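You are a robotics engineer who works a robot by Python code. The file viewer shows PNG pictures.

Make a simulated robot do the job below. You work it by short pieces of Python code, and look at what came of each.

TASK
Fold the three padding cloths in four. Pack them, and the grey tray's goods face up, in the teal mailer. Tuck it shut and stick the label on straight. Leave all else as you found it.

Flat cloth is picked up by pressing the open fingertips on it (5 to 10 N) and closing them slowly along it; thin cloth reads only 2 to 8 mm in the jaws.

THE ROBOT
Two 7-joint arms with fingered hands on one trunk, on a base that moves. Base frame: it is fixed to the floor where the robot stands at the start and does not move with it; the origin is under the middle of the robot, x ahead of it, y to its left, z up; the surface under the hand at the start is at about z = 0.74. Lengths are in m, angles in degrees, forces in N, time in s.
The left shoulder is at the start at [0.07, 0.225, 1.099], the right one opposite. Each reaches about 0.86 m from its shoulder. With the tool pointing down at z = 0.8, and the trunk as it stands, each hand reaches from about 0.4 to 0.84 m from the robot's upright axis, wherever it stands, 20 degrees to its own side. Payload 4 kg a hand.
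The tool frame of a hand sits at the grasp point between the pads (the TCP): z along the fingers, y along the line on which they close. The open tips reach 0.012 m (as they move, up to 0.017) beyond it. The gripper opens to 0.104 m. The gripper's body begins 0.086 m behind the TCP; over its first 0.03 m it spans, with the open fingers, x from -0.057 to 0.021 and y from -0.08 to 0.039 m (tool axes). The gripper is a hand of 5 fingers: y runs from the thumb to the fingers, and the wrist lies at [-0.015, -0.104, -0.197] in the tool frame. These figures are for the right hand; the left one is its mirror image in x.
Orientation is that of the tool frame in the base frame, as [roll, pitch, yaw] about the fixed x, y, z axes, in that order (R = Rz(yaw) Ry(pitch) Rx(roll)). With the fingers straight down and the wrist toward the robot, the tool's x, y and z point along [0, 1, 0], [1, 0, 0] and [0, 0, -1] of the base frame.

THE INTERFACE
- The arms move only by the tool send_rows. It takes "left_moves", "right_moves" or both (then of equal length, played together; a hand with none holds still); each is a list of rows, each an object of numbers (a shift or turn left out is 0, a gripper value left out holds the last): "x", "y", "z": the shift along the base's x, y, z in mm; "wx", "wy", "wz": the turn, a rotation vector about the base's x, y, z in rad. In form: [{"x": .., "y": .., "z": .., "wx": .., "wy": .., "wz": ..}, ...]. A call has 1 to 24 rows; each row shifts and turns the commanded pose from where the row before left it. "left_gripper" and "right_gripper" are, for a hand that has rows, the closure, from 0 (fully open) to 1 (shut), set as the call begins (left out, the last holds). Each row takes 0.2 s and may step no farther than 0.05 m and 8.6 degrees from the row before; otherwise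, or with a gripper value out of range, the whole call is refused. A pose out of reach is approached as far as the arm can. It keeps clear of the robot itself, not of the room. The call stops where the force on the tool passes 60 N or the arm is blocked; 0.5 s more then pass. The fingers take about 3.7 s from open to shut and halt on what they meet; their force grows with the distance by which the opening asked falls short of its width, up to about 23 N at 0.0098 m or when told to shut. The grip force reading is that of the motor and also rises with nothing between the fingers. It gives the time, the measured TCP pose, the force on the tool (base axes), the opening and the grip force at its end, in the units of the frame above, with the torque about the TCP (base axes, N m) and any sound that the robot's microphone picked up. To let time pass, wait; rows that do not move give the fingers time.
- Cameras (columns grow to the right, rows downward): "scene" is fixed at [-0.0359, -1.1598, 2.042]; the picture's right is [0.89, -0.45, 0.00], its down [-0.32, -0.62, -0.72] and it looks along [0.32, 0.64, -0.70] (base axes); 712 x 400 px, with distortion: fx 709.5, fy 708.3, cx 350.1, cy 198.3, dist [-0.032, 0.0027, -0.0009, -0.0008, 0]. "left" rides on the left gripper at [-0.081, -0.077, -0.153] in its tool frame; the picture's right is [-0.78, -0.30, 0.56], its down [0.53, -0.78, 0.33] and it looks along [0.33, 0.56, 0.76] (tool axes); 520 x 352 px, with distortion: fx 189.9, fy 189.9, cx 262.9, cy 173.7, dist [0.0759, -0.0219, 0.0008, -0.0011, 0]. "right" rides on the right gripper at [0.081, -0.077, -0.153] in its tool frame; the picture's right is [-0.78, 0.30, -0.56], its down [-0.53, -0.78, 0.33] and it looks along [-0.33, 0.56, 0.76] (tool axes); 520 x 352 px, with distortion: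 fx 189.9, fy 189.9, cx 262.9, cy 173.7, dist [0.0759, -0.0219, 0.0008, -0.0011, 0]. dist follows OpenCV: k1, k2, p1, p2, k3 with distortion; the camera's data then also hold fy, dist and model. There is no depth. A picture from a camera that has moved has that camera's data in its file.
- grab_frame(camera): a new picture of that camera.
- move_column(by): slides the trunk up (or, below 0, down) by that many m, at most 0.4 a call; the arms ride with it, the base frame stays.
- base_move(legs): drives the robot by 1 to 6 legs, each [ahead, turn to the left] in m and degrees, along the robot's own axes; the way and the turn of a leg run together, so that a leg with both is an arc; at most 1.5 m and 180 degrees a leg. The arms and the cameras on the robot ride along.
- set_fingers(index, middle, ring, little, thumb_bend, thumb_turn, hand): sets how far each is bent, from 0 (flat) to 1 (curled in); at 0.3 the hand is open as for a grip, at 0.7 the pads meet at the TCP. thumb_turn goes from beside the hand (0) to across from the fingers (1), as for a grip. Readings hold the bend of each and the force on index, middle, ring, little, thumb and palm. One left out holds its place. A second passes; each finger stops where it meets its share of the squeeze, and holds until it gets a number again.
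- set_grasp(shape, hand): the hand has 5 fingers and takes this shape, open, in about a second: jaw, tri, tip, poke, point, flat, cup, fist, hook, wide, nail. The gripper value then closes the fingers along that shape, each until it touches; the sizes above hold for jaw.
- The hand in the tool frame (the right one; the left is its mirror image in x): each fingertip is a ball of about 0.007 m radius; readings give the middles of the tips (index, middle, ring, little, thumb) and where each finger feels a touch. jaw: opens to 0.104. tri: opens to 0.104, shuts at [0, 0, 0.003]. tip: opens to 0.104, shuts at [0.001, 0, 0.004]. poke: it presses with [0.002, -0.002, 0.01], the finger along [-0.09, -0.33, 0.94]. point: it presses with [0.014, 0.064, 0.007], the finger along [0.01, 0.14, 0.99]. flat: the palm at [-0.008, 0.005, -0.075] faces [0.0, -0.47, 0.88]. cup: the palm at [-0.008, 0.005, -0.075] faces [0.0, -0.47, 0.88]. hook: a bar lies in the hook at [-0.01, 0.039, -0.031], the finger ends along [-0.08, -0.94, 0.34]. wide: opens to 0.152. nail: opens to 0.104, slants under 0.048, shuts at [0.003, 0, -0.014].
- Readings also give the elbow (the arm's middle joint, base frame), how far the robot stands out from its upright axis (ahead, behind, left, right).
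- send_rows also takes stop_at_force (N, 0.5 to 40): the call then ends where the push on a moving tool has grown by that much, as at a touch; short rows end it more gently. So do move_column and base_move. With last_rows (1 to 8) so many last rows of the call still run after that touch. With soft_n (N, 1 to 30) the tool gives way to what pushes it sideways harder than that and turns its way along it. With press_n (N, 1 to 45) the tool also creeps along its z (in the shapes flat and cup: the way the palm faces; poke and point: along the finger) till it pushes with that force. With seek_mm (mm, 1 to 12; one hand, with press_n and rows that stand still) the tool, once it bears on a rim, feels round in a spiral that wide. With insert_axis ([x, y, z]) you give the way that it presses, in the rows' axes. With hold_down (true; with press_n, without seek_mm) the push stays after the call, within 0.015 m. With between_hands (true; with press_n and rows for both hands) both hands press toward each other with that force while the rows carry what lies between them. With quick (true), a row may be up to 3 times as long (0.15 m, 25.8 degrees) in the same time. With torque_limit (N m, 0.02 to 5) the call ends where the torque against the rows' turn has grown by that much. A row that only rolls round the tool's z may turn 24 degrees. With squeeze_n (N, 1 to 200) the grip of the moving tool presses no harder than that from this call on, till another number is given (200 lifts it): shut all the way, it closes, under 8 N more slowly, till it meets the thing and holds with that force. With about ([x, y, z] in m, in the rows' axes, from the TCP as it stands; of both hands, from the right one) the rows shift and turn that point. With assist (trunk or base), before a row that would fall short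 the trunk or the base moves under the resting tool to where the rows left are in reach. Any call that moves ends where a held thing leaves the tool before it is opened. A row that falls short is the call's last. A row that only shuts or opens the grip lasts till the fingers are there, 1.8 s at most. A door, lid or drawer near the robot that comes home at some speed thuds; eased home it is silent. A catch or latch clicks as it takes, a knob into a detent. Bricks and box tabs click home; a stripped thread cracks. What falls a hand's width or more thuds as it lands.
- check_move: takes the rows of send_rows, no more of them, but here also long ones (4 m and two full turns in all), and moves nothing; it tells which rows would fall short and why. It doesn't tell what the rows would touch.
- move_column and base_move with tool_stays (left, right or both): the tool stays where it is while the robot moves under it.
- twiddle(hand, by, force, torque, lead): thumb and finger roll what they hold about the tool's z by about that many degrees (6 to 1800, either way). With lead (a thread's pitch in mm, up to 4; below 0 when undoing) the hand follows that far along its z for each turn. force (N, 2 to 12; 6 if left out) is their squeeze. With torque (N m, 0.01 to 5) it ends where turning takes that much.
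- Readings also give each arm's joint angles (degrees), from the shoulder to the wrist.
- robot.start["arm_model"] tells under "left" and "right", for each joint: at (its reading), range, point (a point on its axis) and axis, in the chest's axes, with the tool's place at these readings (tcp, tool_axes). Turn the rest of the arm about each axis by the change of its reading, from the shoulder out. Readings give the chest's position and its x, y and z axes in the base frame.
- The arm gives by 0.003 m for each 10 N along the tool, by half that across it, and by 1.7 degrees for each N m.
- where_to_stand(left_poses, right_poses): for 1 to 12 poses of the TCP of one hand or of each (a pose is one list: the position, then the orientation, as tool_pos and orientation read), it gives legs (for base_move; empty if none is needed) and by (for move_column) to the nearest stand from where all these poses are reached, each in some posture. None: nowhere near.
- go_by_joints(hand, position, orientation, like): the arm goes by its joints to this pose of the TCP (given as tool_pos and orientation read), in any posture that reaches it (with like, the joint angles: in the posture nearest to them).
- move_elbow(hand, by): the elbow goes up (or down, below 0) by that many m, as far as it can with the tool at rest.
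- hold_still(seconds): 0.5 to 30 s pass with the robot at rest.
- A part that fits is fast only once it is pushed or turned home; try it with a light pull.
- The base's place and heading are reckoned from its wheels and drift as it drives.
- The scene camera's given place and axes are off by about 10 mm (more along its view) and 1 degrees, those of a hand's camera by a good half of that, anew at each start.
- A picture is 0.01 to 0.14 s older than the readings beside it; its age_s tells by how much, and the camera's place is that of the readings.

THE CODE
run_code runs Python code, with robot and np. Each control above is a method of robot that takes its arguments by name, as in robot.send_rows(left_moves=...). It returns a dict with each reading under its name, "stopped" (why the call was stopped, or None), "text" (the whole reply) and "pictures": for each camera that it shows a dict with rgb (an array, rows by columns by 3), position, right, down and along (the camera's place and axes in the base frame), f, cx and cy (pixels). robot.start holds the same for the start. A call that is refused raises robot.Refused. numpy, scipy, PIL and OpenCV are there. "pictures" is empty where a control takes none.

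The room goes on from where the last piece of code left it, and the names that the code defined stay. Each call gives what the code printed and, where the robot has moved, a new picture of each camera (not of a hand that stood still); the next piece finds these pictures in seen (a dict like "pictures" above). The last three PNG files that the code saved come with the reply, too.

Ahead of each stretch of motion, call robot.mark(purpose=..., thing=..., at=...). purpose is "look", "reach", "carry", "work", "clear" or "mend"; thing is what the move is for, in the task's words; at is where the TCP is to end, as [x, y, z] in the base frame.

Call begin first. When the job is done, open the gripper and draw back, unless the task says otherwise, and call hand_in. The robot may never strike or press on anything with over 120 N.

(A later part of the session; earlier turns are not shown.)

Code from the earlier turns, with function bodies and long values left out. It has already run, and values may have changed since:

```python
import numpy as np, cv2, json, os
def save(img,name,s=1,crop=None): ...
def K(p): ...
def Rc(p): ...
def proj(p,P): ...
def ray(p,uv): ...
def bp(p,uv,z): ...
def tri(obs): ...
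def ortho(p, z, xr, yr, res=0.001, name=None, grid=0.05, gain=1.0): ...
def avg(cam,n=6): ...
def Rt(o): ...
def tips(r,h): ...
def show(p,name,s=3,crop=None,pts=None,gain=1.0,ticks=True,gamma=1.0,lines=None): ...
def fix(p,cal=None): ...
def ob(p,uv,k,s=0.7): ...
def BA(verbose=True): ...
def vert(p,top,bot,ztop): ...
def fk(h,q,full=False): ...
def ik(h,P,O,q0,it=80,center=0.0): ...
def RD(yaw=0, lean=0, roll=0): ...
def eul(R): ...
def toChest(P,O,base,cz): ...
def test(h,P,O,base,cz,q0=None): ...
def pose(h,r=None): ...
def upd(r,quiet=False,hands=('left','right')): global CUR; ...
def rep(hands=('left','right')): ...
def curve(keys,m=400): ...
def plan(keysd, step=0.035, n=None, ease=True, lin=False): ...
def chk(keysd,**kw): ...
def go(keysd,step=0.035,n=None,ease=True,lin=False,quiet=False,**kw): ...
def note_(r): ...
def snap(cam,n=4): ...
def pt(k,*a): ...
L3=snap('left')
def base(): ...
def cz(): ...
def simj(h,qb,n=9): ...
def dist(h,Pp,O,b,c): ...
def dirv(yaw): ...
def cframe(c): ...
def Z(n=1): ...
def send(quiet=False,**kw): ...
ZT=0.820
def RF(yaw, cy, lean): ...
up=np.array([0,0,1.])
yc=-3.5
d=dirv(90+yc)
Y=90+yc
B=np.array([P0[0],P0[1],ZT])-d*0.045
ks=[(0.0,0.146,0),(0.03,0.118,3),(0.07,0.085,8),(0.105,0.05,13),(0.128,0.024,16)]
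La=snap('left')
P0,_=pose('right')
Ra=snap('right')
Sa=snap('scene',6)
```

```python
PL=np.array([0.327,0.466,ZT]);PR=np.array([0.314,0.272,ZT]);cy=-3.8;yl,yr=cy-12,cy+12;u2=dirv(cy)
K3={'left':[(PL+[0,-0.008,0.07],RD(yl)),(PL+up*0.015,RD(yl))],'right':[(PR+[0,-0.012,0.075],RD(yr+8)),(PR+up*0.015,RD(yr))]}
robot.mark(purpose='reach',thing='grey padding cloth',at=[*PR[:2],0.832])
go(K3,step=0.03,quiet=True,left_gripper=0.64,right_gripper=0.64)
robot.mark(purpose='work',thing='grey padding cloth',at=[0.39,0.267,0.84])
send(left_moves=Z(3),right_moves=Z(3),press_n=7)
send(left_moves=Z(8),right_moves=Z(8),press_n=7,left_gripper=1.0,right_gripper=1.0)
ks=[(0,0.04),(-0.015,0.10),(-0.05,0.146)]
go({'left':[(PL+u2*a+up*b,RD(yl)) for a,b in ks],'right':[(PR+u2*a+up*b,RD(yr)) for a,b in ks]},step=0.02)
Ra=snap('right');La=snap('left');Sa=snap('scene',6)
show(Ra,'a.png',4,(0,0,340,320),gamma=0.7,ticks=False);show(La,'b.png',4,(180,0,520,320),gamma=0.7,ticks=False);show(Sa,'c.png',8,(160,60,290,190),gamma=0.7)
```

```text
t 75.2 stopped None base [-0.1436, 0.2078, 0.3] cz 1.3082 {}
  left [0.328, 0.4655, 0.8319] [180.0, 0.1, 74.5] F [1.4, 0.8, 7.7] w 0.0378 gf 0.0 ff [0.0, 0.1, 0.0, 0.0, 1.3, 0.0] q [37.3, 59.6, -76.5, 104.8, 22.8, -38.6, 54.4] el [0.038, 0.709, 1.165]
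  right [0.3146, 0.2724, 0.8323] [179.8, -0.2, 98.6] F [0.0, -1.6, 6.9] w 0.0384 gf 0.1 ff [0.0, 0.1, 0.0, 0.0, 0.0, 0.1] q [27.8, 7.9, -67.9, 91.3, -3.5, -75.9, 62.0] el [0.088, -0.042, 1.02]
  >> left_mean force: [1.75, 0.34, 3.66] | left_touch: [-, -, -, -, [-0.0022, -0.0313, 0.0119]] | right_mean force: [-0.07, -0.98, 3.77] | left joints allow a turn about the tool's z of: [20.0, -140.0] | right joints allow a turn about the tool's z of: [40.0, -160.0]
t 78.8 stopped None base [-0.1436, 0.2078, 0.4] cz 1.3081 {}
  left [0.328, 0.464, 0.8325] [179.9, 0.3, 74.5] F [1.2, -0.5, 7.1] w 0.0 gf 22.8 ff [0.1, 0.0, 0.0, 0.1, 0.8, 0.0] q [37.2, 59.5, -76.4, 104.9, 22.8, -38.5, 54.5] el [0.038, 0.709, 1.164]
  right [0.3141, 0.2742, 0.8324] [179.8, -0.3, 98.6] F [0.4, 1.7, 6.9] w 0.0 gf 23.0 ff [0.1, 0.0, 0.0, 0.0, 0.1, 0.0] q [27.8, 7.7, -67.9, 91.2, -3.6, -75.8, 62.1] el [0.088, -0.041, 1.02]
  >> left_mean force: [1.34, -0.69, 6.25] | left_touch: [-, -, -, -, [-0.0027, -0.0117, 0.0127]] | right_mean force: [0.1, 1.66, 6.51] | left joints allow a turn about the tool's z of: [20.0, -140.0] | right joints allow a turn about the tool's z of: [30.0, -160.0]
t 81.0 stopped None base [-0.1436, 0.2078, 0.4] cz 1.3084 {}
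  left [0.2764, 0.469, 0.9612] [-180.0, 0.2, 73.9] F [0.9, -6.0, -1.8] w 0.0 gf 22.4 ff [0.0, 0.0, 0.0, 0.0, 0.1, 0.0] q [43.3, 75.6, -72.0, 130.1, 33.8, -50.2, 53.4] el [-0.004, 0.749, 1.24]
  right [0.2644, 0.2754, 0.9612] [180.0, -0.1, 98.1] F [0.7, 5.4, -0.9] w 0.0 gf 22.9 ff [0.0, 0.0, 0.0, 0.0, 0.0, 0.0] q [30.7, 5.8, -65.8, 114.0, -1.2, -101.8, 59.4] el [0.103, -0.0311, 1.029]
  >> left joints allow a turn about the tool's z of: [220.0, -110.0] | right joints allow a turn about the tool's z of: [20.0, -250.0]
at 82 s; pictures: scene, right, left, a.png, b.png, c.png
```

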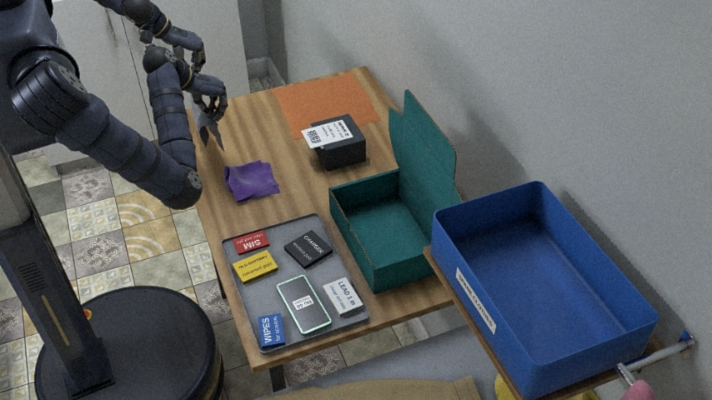

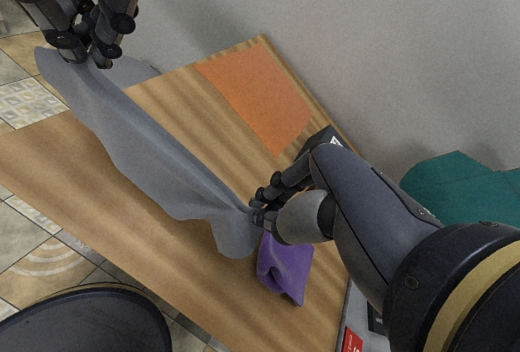

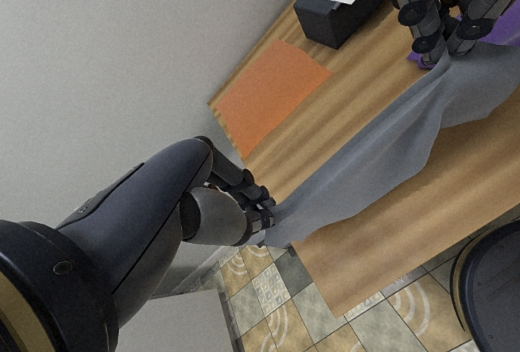

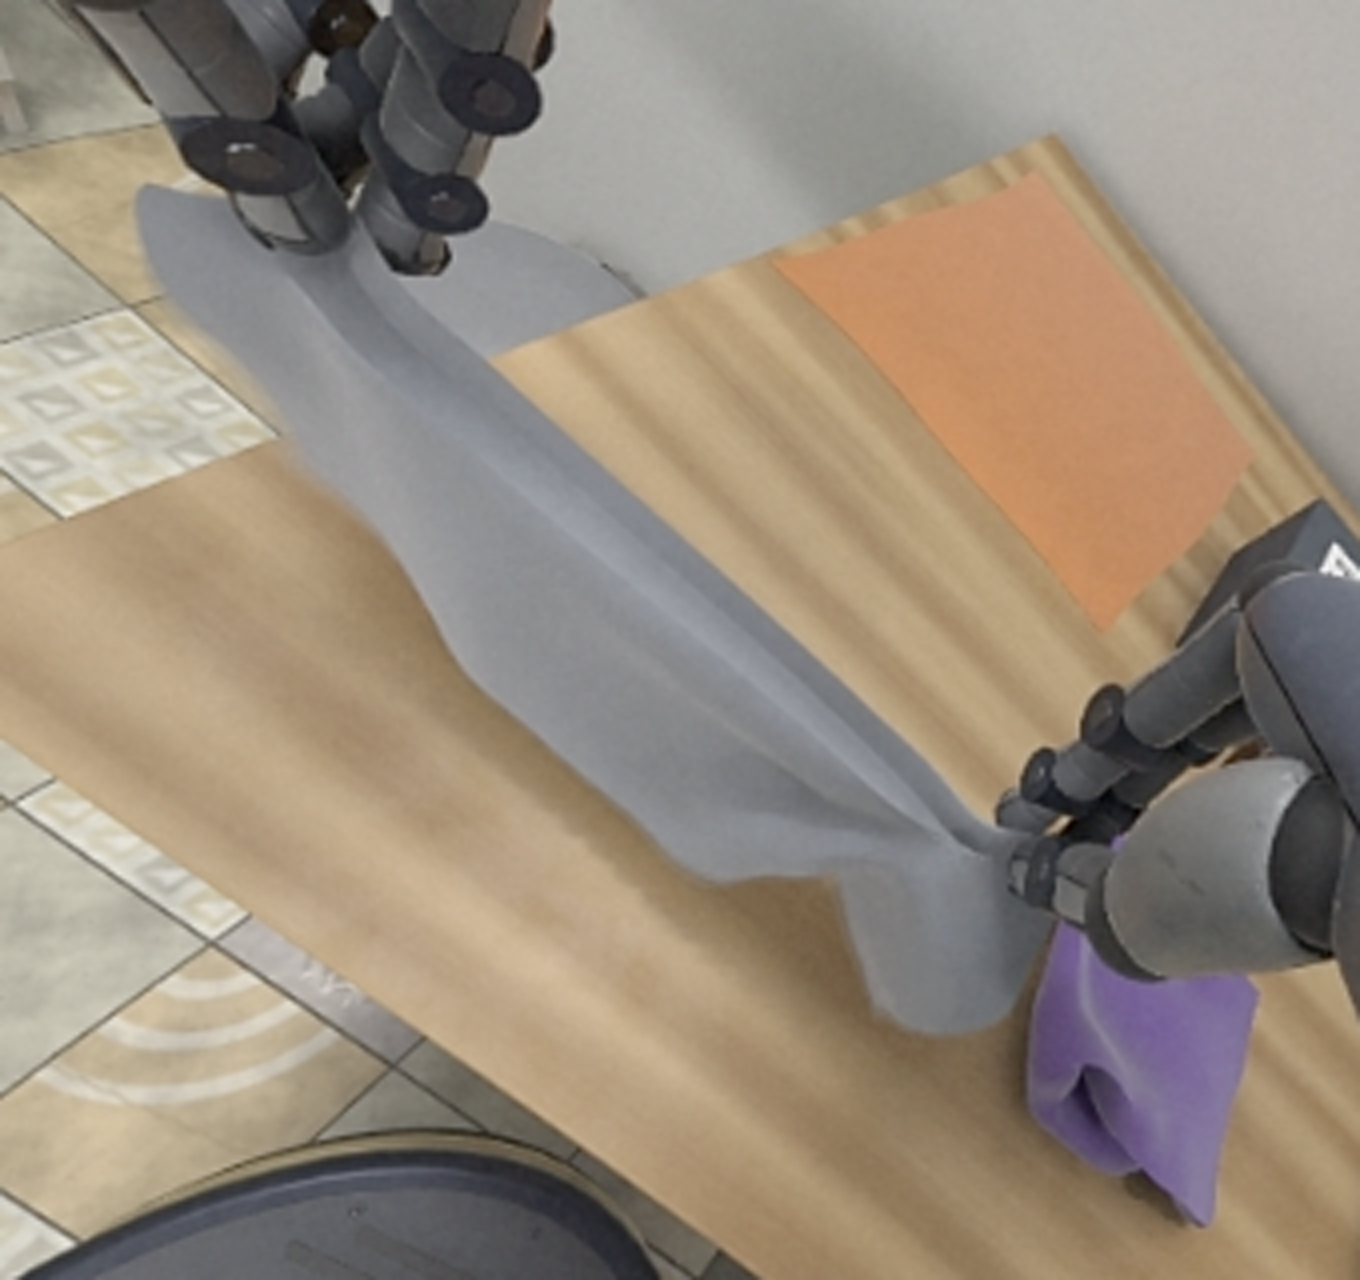

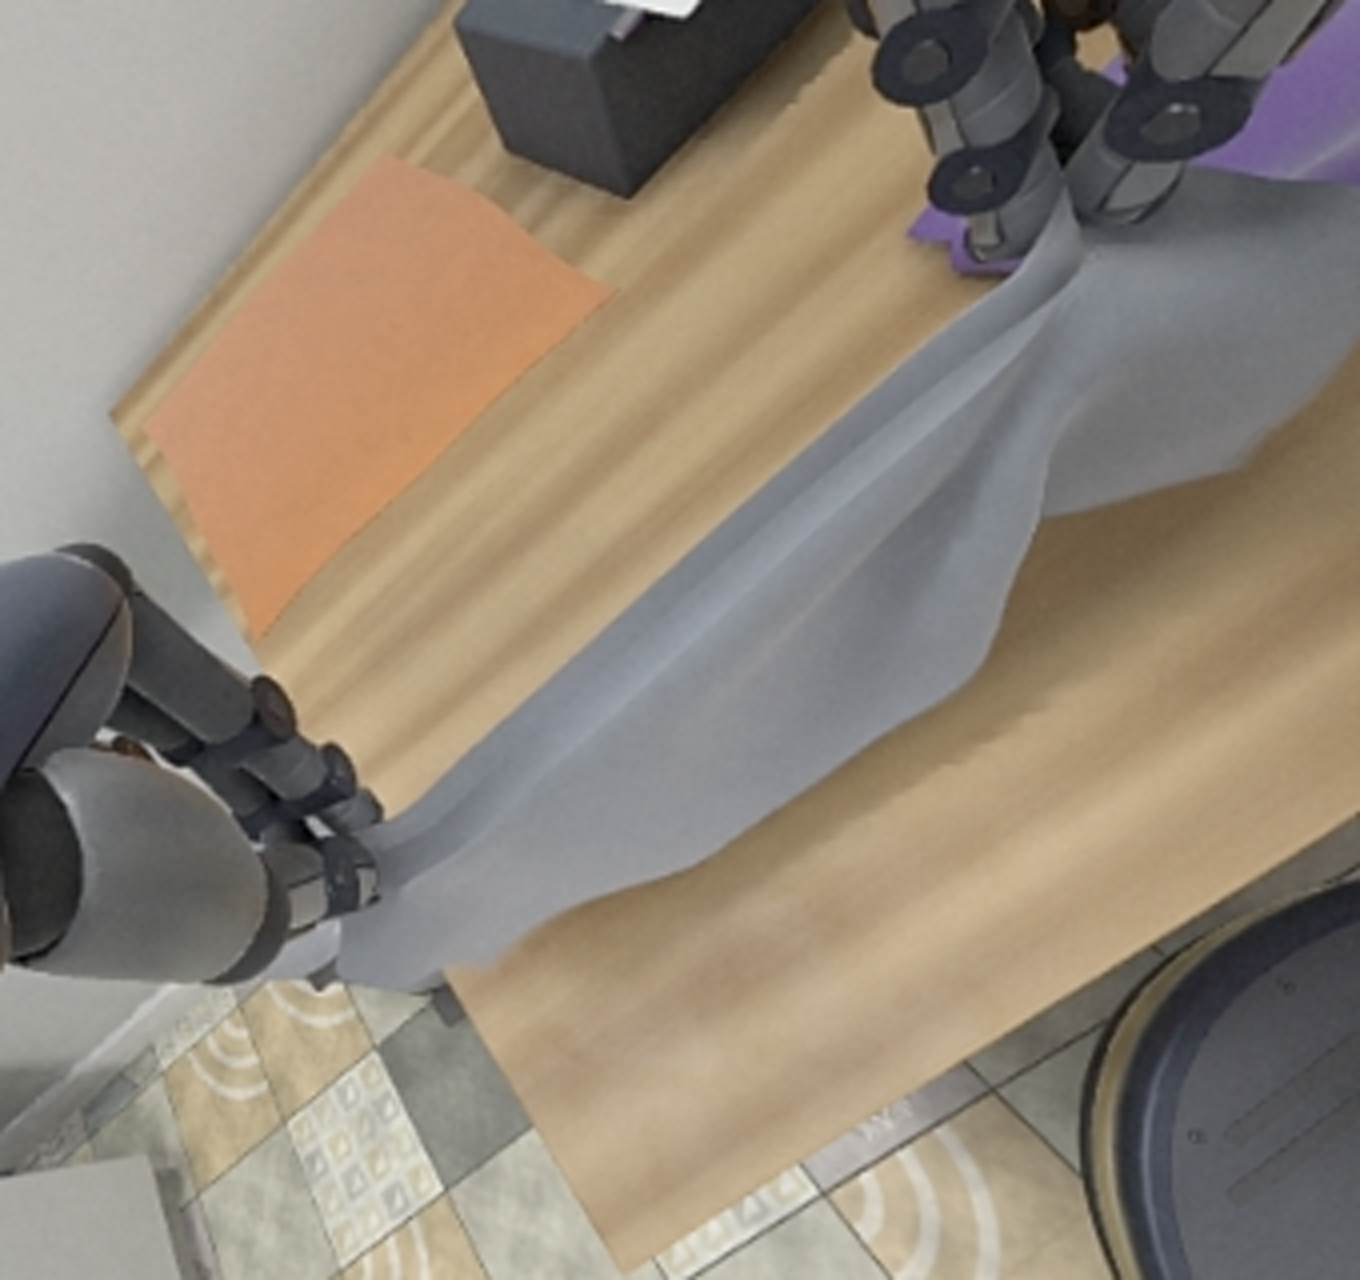

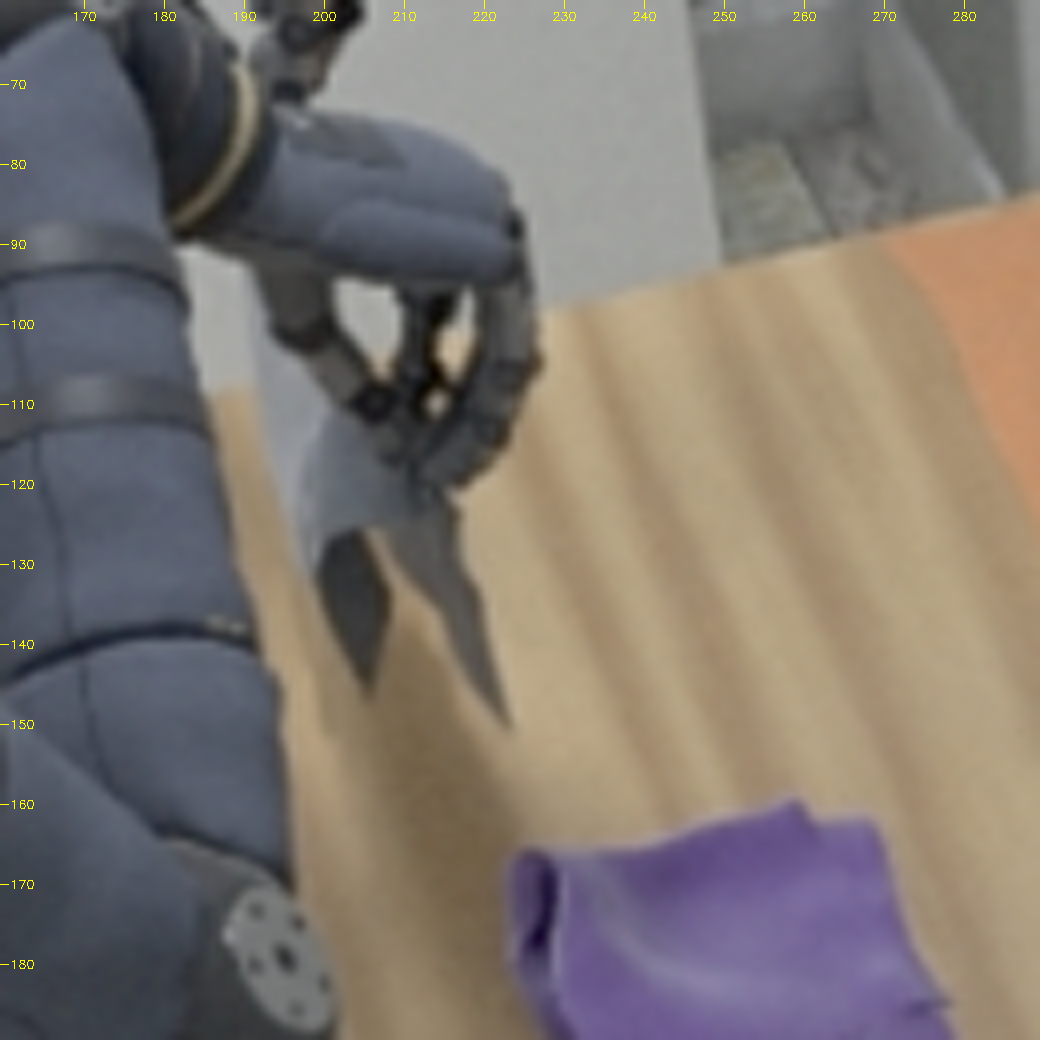

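```python
v2=dirv(cy+90)
ks=[(-0.022,0.118,3),(0.02,0.083,8),(0.06,0.046,13),(0.082,0.026,15),(0.098,0.02,16)]
go({'left':[(PL-v2*0.004+u2*a+up*b,RF(yl,cy,l)) for a,b,l in ks],'right':[(PR+v2*0.003+u2*a+up*b,RF(yr,cy,l)) for a,b,l in ks]},step=0.018)
Ra=snap('right');La=snap('left');Sa=snap('scene',6)
show(Ra,'a.png',4,(0,0,340,350),gamma=0.7,ticks=False);show(La,'b.png',4,(180,0,520,350),gamma=0.7,ticks=False);show(Sa,'c.png',8,(170,60,300,190),gamma=0.7)
```

```text
t 85.3 stopped None base [-0.1437, 0.2078, 0.4] cz 1.3083 {}
  left [0.4247, 0.4574, 0.8403] [-164.1, 2.8, 74.5] F [-0.5, -1.6, -1.2] w 0.0 gf 23.0 ff [0.0, 0.0, 0.0, 0.1, 0.1, 0.0] q [53.4, 42.2, -76.3, 75.9, 61.4, -51.8, 21.2] el [0.133, 0.642, 1.159]
  right [0.4124, 0.2669, 0.84] [-164.1, -3.1, 97.6] F [0.0, 2.6, -1.2] w 0.0 gf 23.0 ff [0.1, 0.0, 0.0, 0.0, 0.0, 0.0] q [41.2, -1.9, -54.0, 62.9, 19.6, -73.2, 42.3] el [0.153, 0.012, 1.068]
  >> left joints allow a turn about the tool's z of: [70.0, -120.0] | right joints allow a turn about the tool's z of: [30.0, -70.0]
at 85 s; pictures: scene, right, left, a.png, b.png, c.png
```

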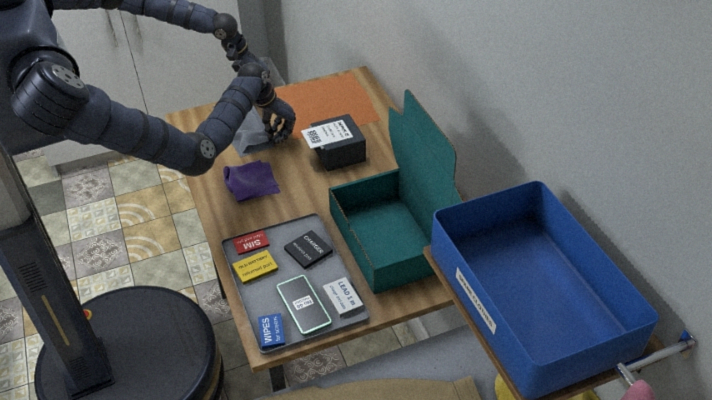

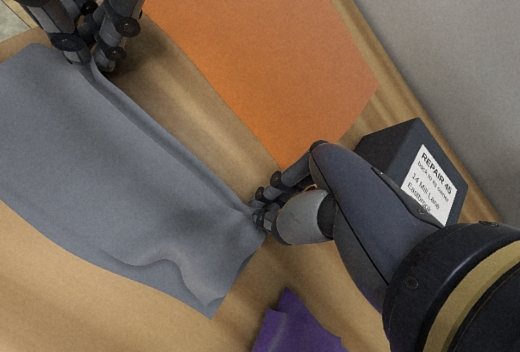

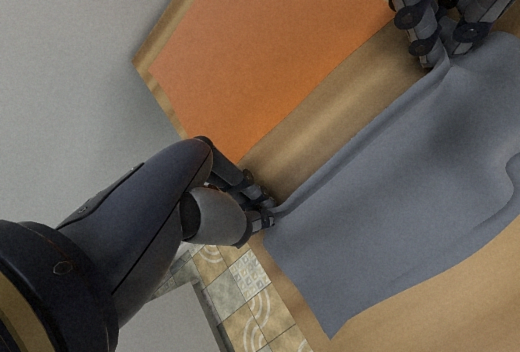

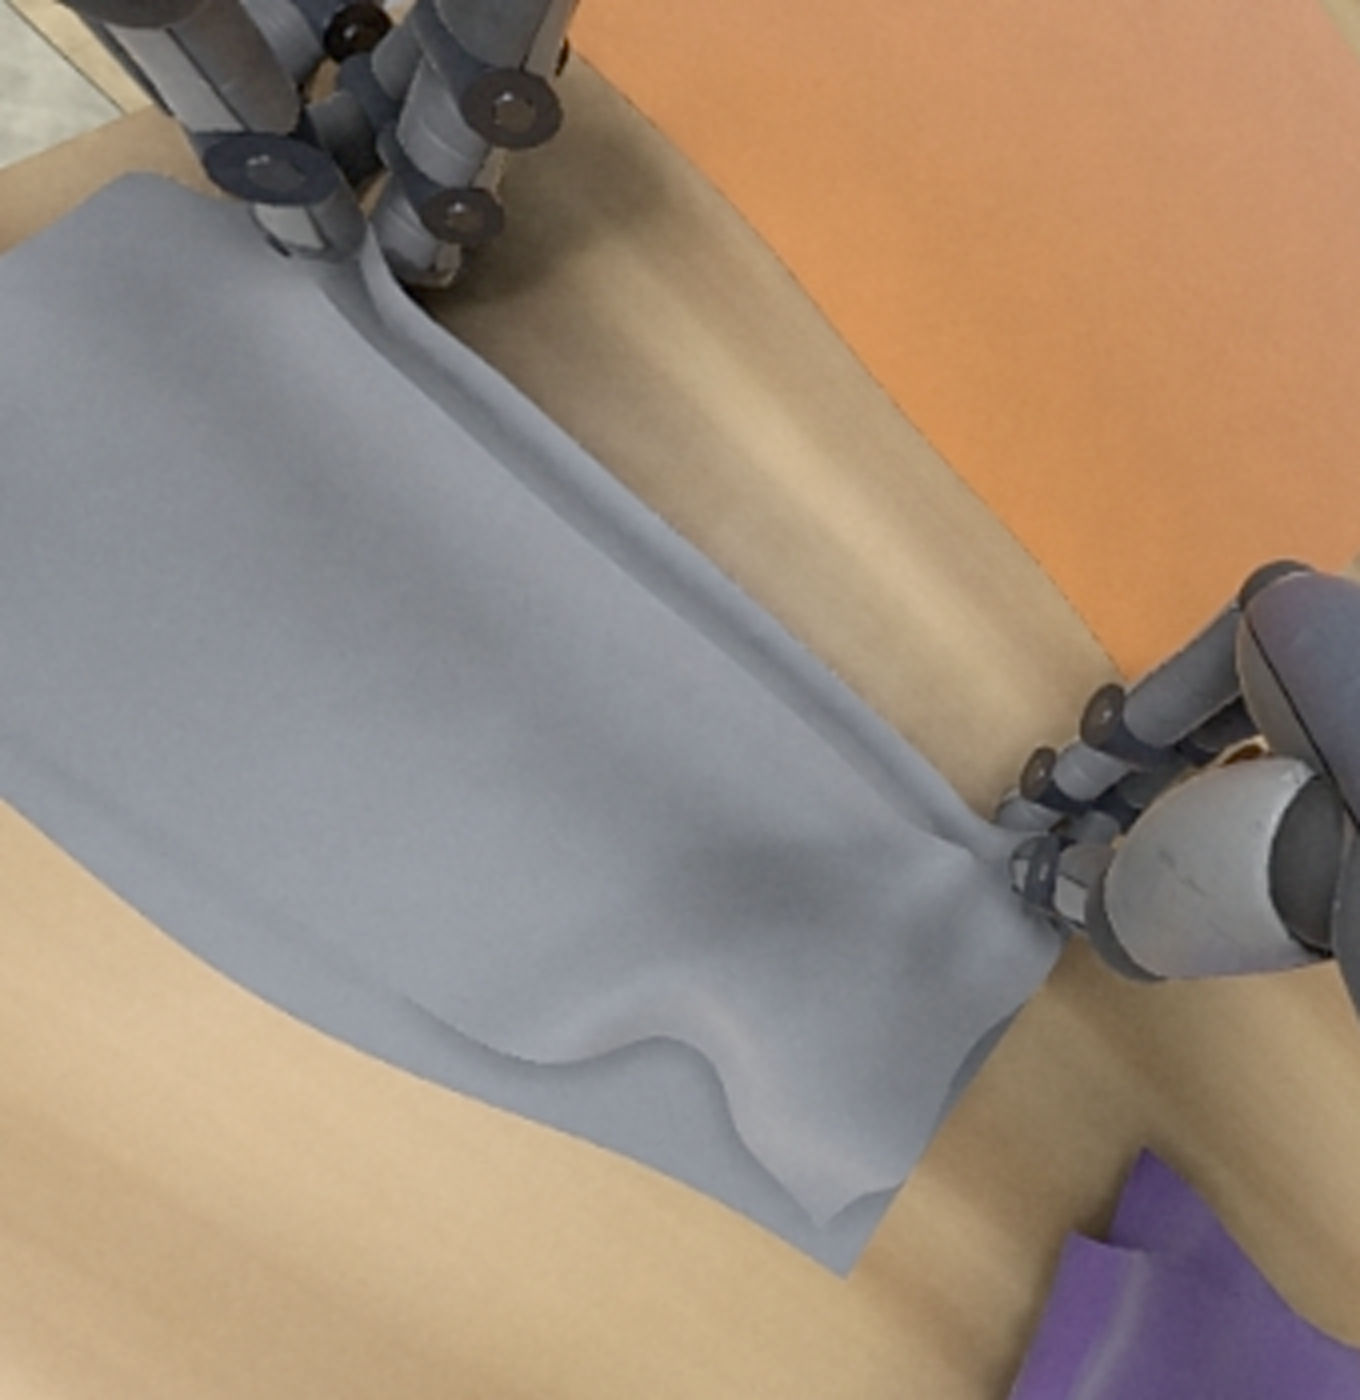

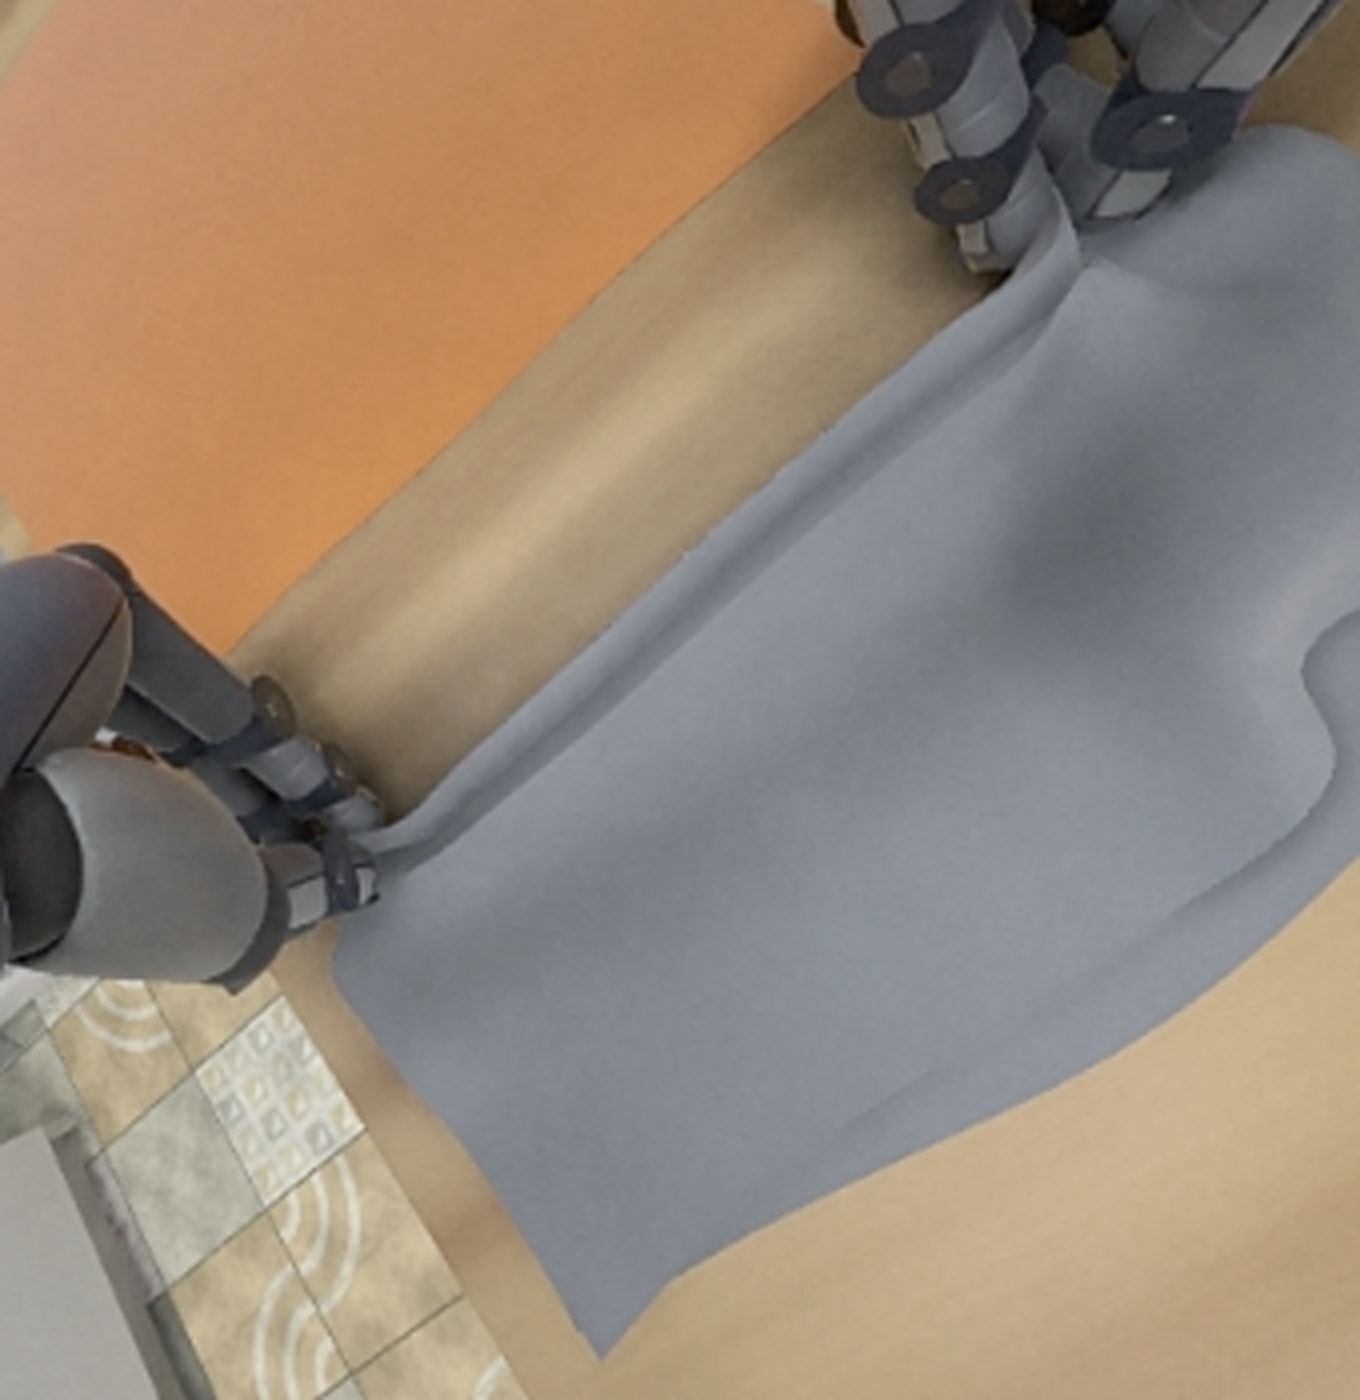

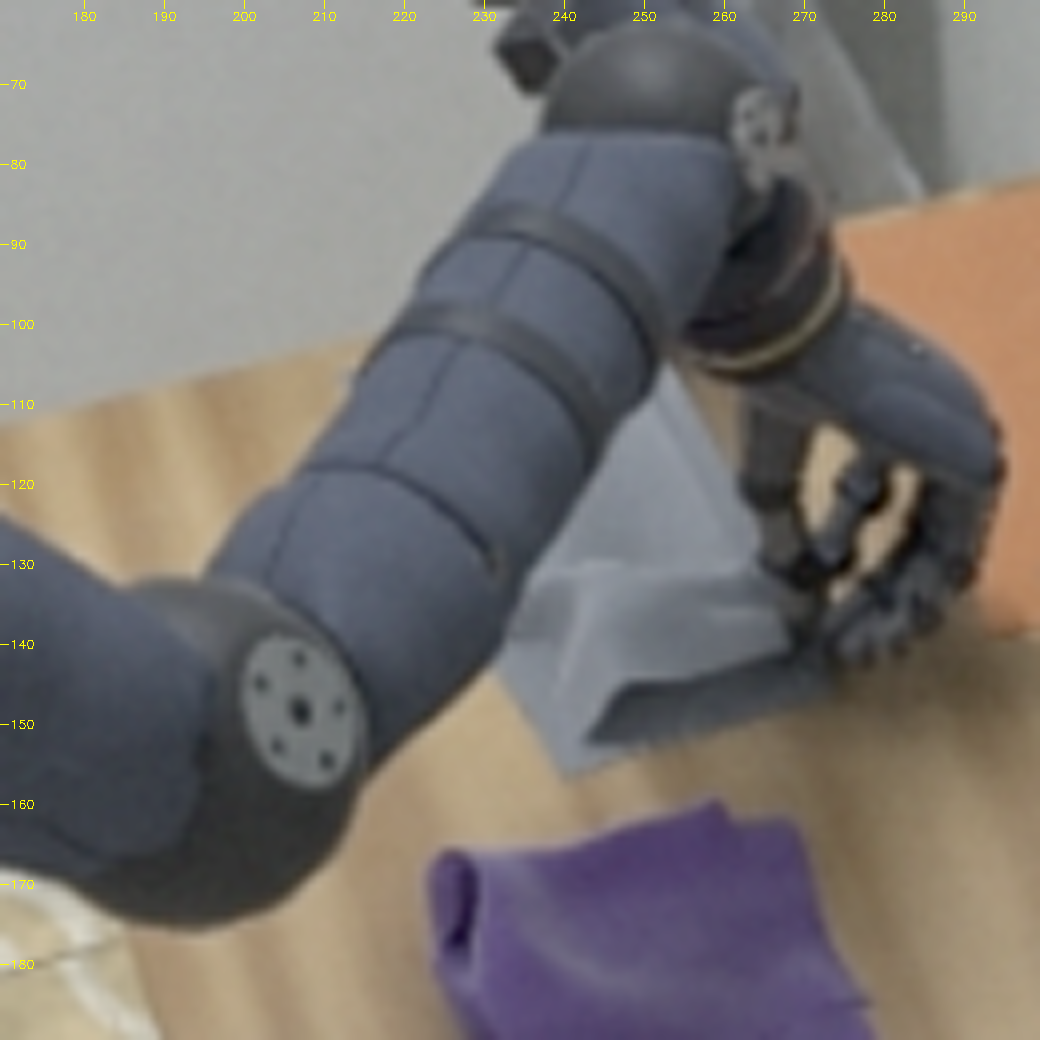

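```python
robot.mark(purpose='clear',thing='grey padding cloth',at=[0.36,0.15,0.94])
send(True,left_moves=Z(4),right_moves=Z(4),left_gripper=0.62,right_gripper=0.64)
PL0,_=pose('left');PR0,_=pose('right')
go({'left':[(PL0+up*0.035+u2*0.004,RF(yl,cy,14)),((0.385,0.41,0.905),RD(-60))],'right':[(PR0+up*0.035+u2*0.004,RF(yr,cy,14)),((0.37,0.18,0.935),RD(20))]},step=0.035)
Ra=snap('right');La=snap('left')
ortho(fix(Ra),ZT+.005,(0.22,0.5),(0.2,0.55),0.0004,'a.png',gain=1.2,grid=0.025)
ortho(fix(La),ZT+.005,(0.22,0.5),(0.05,0.55),0.0004,'b.png',gain=1.5,grid=0.025)
```

```text
t 89.2 stopped None base [-0.1436, 0.2078, 0.4] cz 1.3087 {}
  left [0.3848, 0.4096, 0.9054] [-179.9, -0.1, 30.1] F [2.4, 0.6, -0.1] w 0.04 gf 0.0 ff [0.0, 0.0, 0.0, 0.0, 0.0, 0.0] q [52.5, 51.8, -73.7, 91.8, 84.9, -43.4, -30.3] el [0.1, 0.682, 1.18]
  right [0.3689, 0.1799, 0.9355] [-179.8, -0.2, 110.2] F [0.4, -0.3, -0.3] w 0.039 gf 0.1 ff [0.0, 0.0, 0.0, 0.1, 0.0, 0.0] q [34.0, 21.8, -53.5, 106.0, 18.7, -77.9, 38.3] el [0.112, -0.123, 1.056]
  >> left joints allow a turn about the tool's z of: [150.0, -180.0] | right joints allow a turn about the tool's z of: [70.0, -200.0]
at 89 s; pictures: scene, right, left, a.png, b.png
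```

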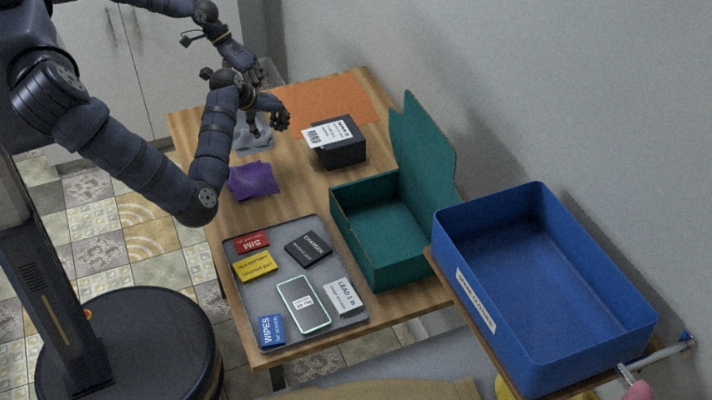

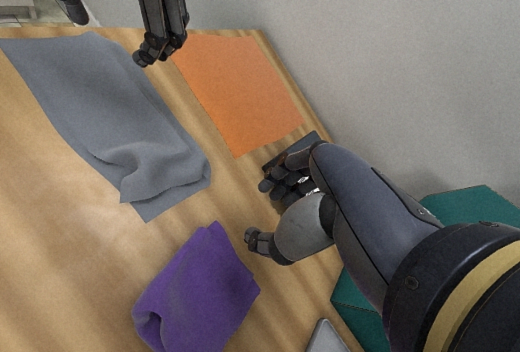

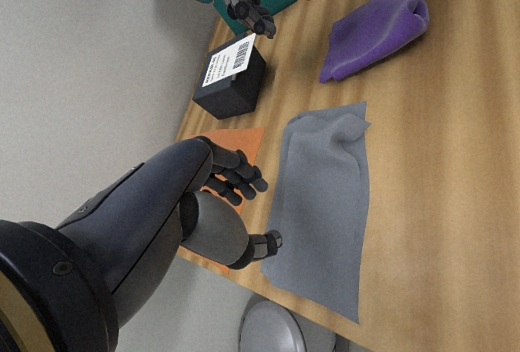

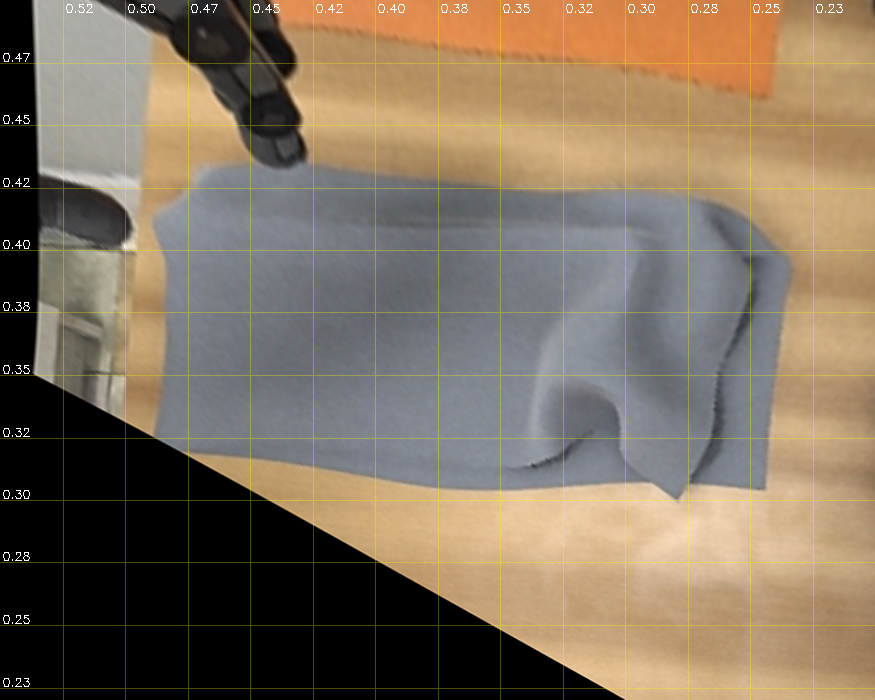

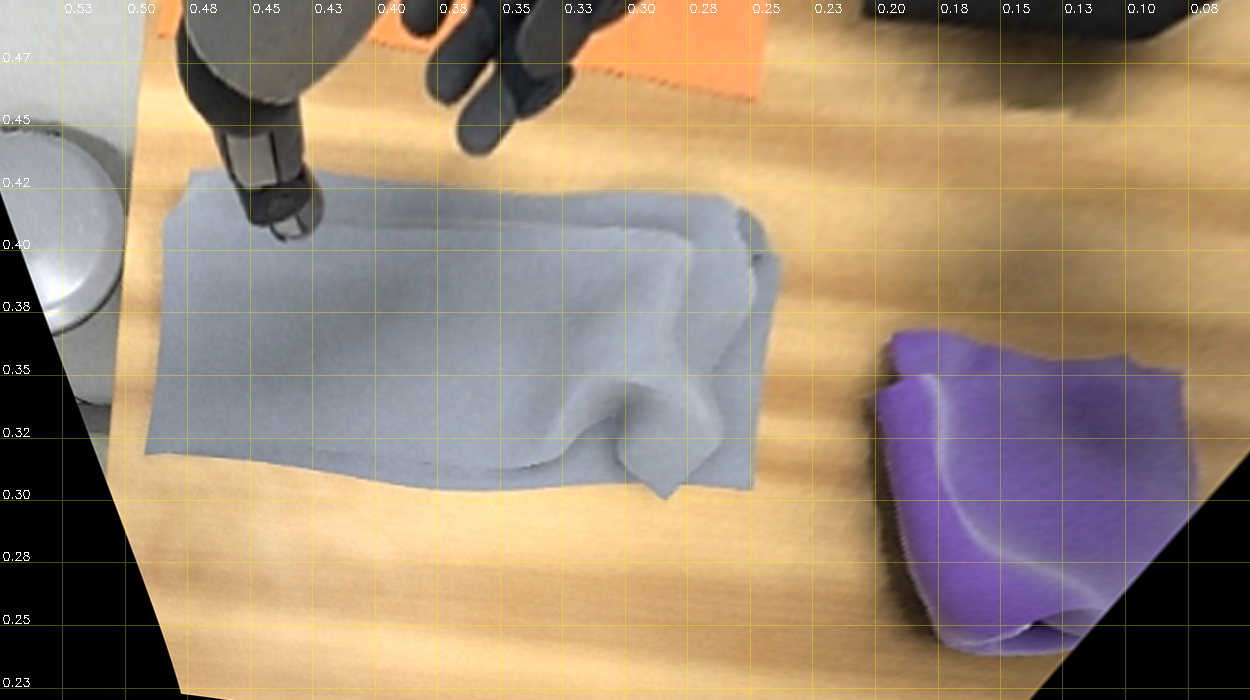

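```python
PC=np.array([0.369,0.367,ZT]); Y=-93.5; d=dirv(Y)
robot.mark(purpose='reach',thing='grey padding cloth',at=[*PC[:2],0.833])
go({'left':[(PC+[0,0.004,0.048],RD(Y+6)),(PC+up*0.016,RD(Y))]},step=0.03,quiet=True,left_gripper=0.6)
robot.mark(purpose='work',thing='grey padding cloth',at=[0.375,0.455,0.843])
send(True,left_moves=Z(3),press_n=8)
send(left_moves=Z(9),press_n=8,left_gripper=1.0)
go({'left':[(PC+up*0.06,RD(Y)),(PC+up*0.12+d*0.012,RD(Y)),(PC+up*0.155+d*0.05,RD(Y))]},step=0.022)
Ra=snap('right');La=snap('left');Sa=snap('scene',6)
show(Ra,'a.png',5,(20,0,280,220),gamma=0.7,ticks=False);show(La,'b.png',5,(170,110,430,352),gamma=0.7,ticks=False);show(Sa,'c.png',8,(170,60,300,190),gamma=0.7)
```

```text
t 95.8 stopped None base [-0.1436, 0.2078, 0.4] cz 1.3079 {}
  left [0.3694, 0.3668, 0.8328] [179.7, -0.1, -3.5] F [1.0, -0.3, 8.5] w 0.0 gf 22.7 ff [0.0, 0.0, 0.0, 0.1, 0.0, 0.0] q [50.1, 36.8, -73.8, 70.7, 101.4, -57.4, -77.3] el [0.139, 0.617, 1.135]
  >> left_mean force: [1.12, -0.43, 8.1] | right_mean force: [0.35, -0.07, -0.67] | left joints allow a turn about the tool's z of: [110.0, -200.0]
t 98.2 stopped None base [-0.1436, 0.2078, 0.4] cz 1.3073 {}
  left [0.3655, 0.3176, 0.9716] [-179.9, 0.4, -3.5] F [-0.3, 2.3, -1.3] w 0.0 gf 22.8 ff [0.1, 0.0, 0.0, 0.0, 0.1, 0.1] q [62.1, 39.8, -73.3, 89.2, 98.5, -64.3, -54.5] el [0.161, 0.632, 1.188]
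  >> left joints allow a turn about the tool's z of: [130.0, -200.0]
at 99 s; pictures: scene, left, a.png, b.png, c.png
```

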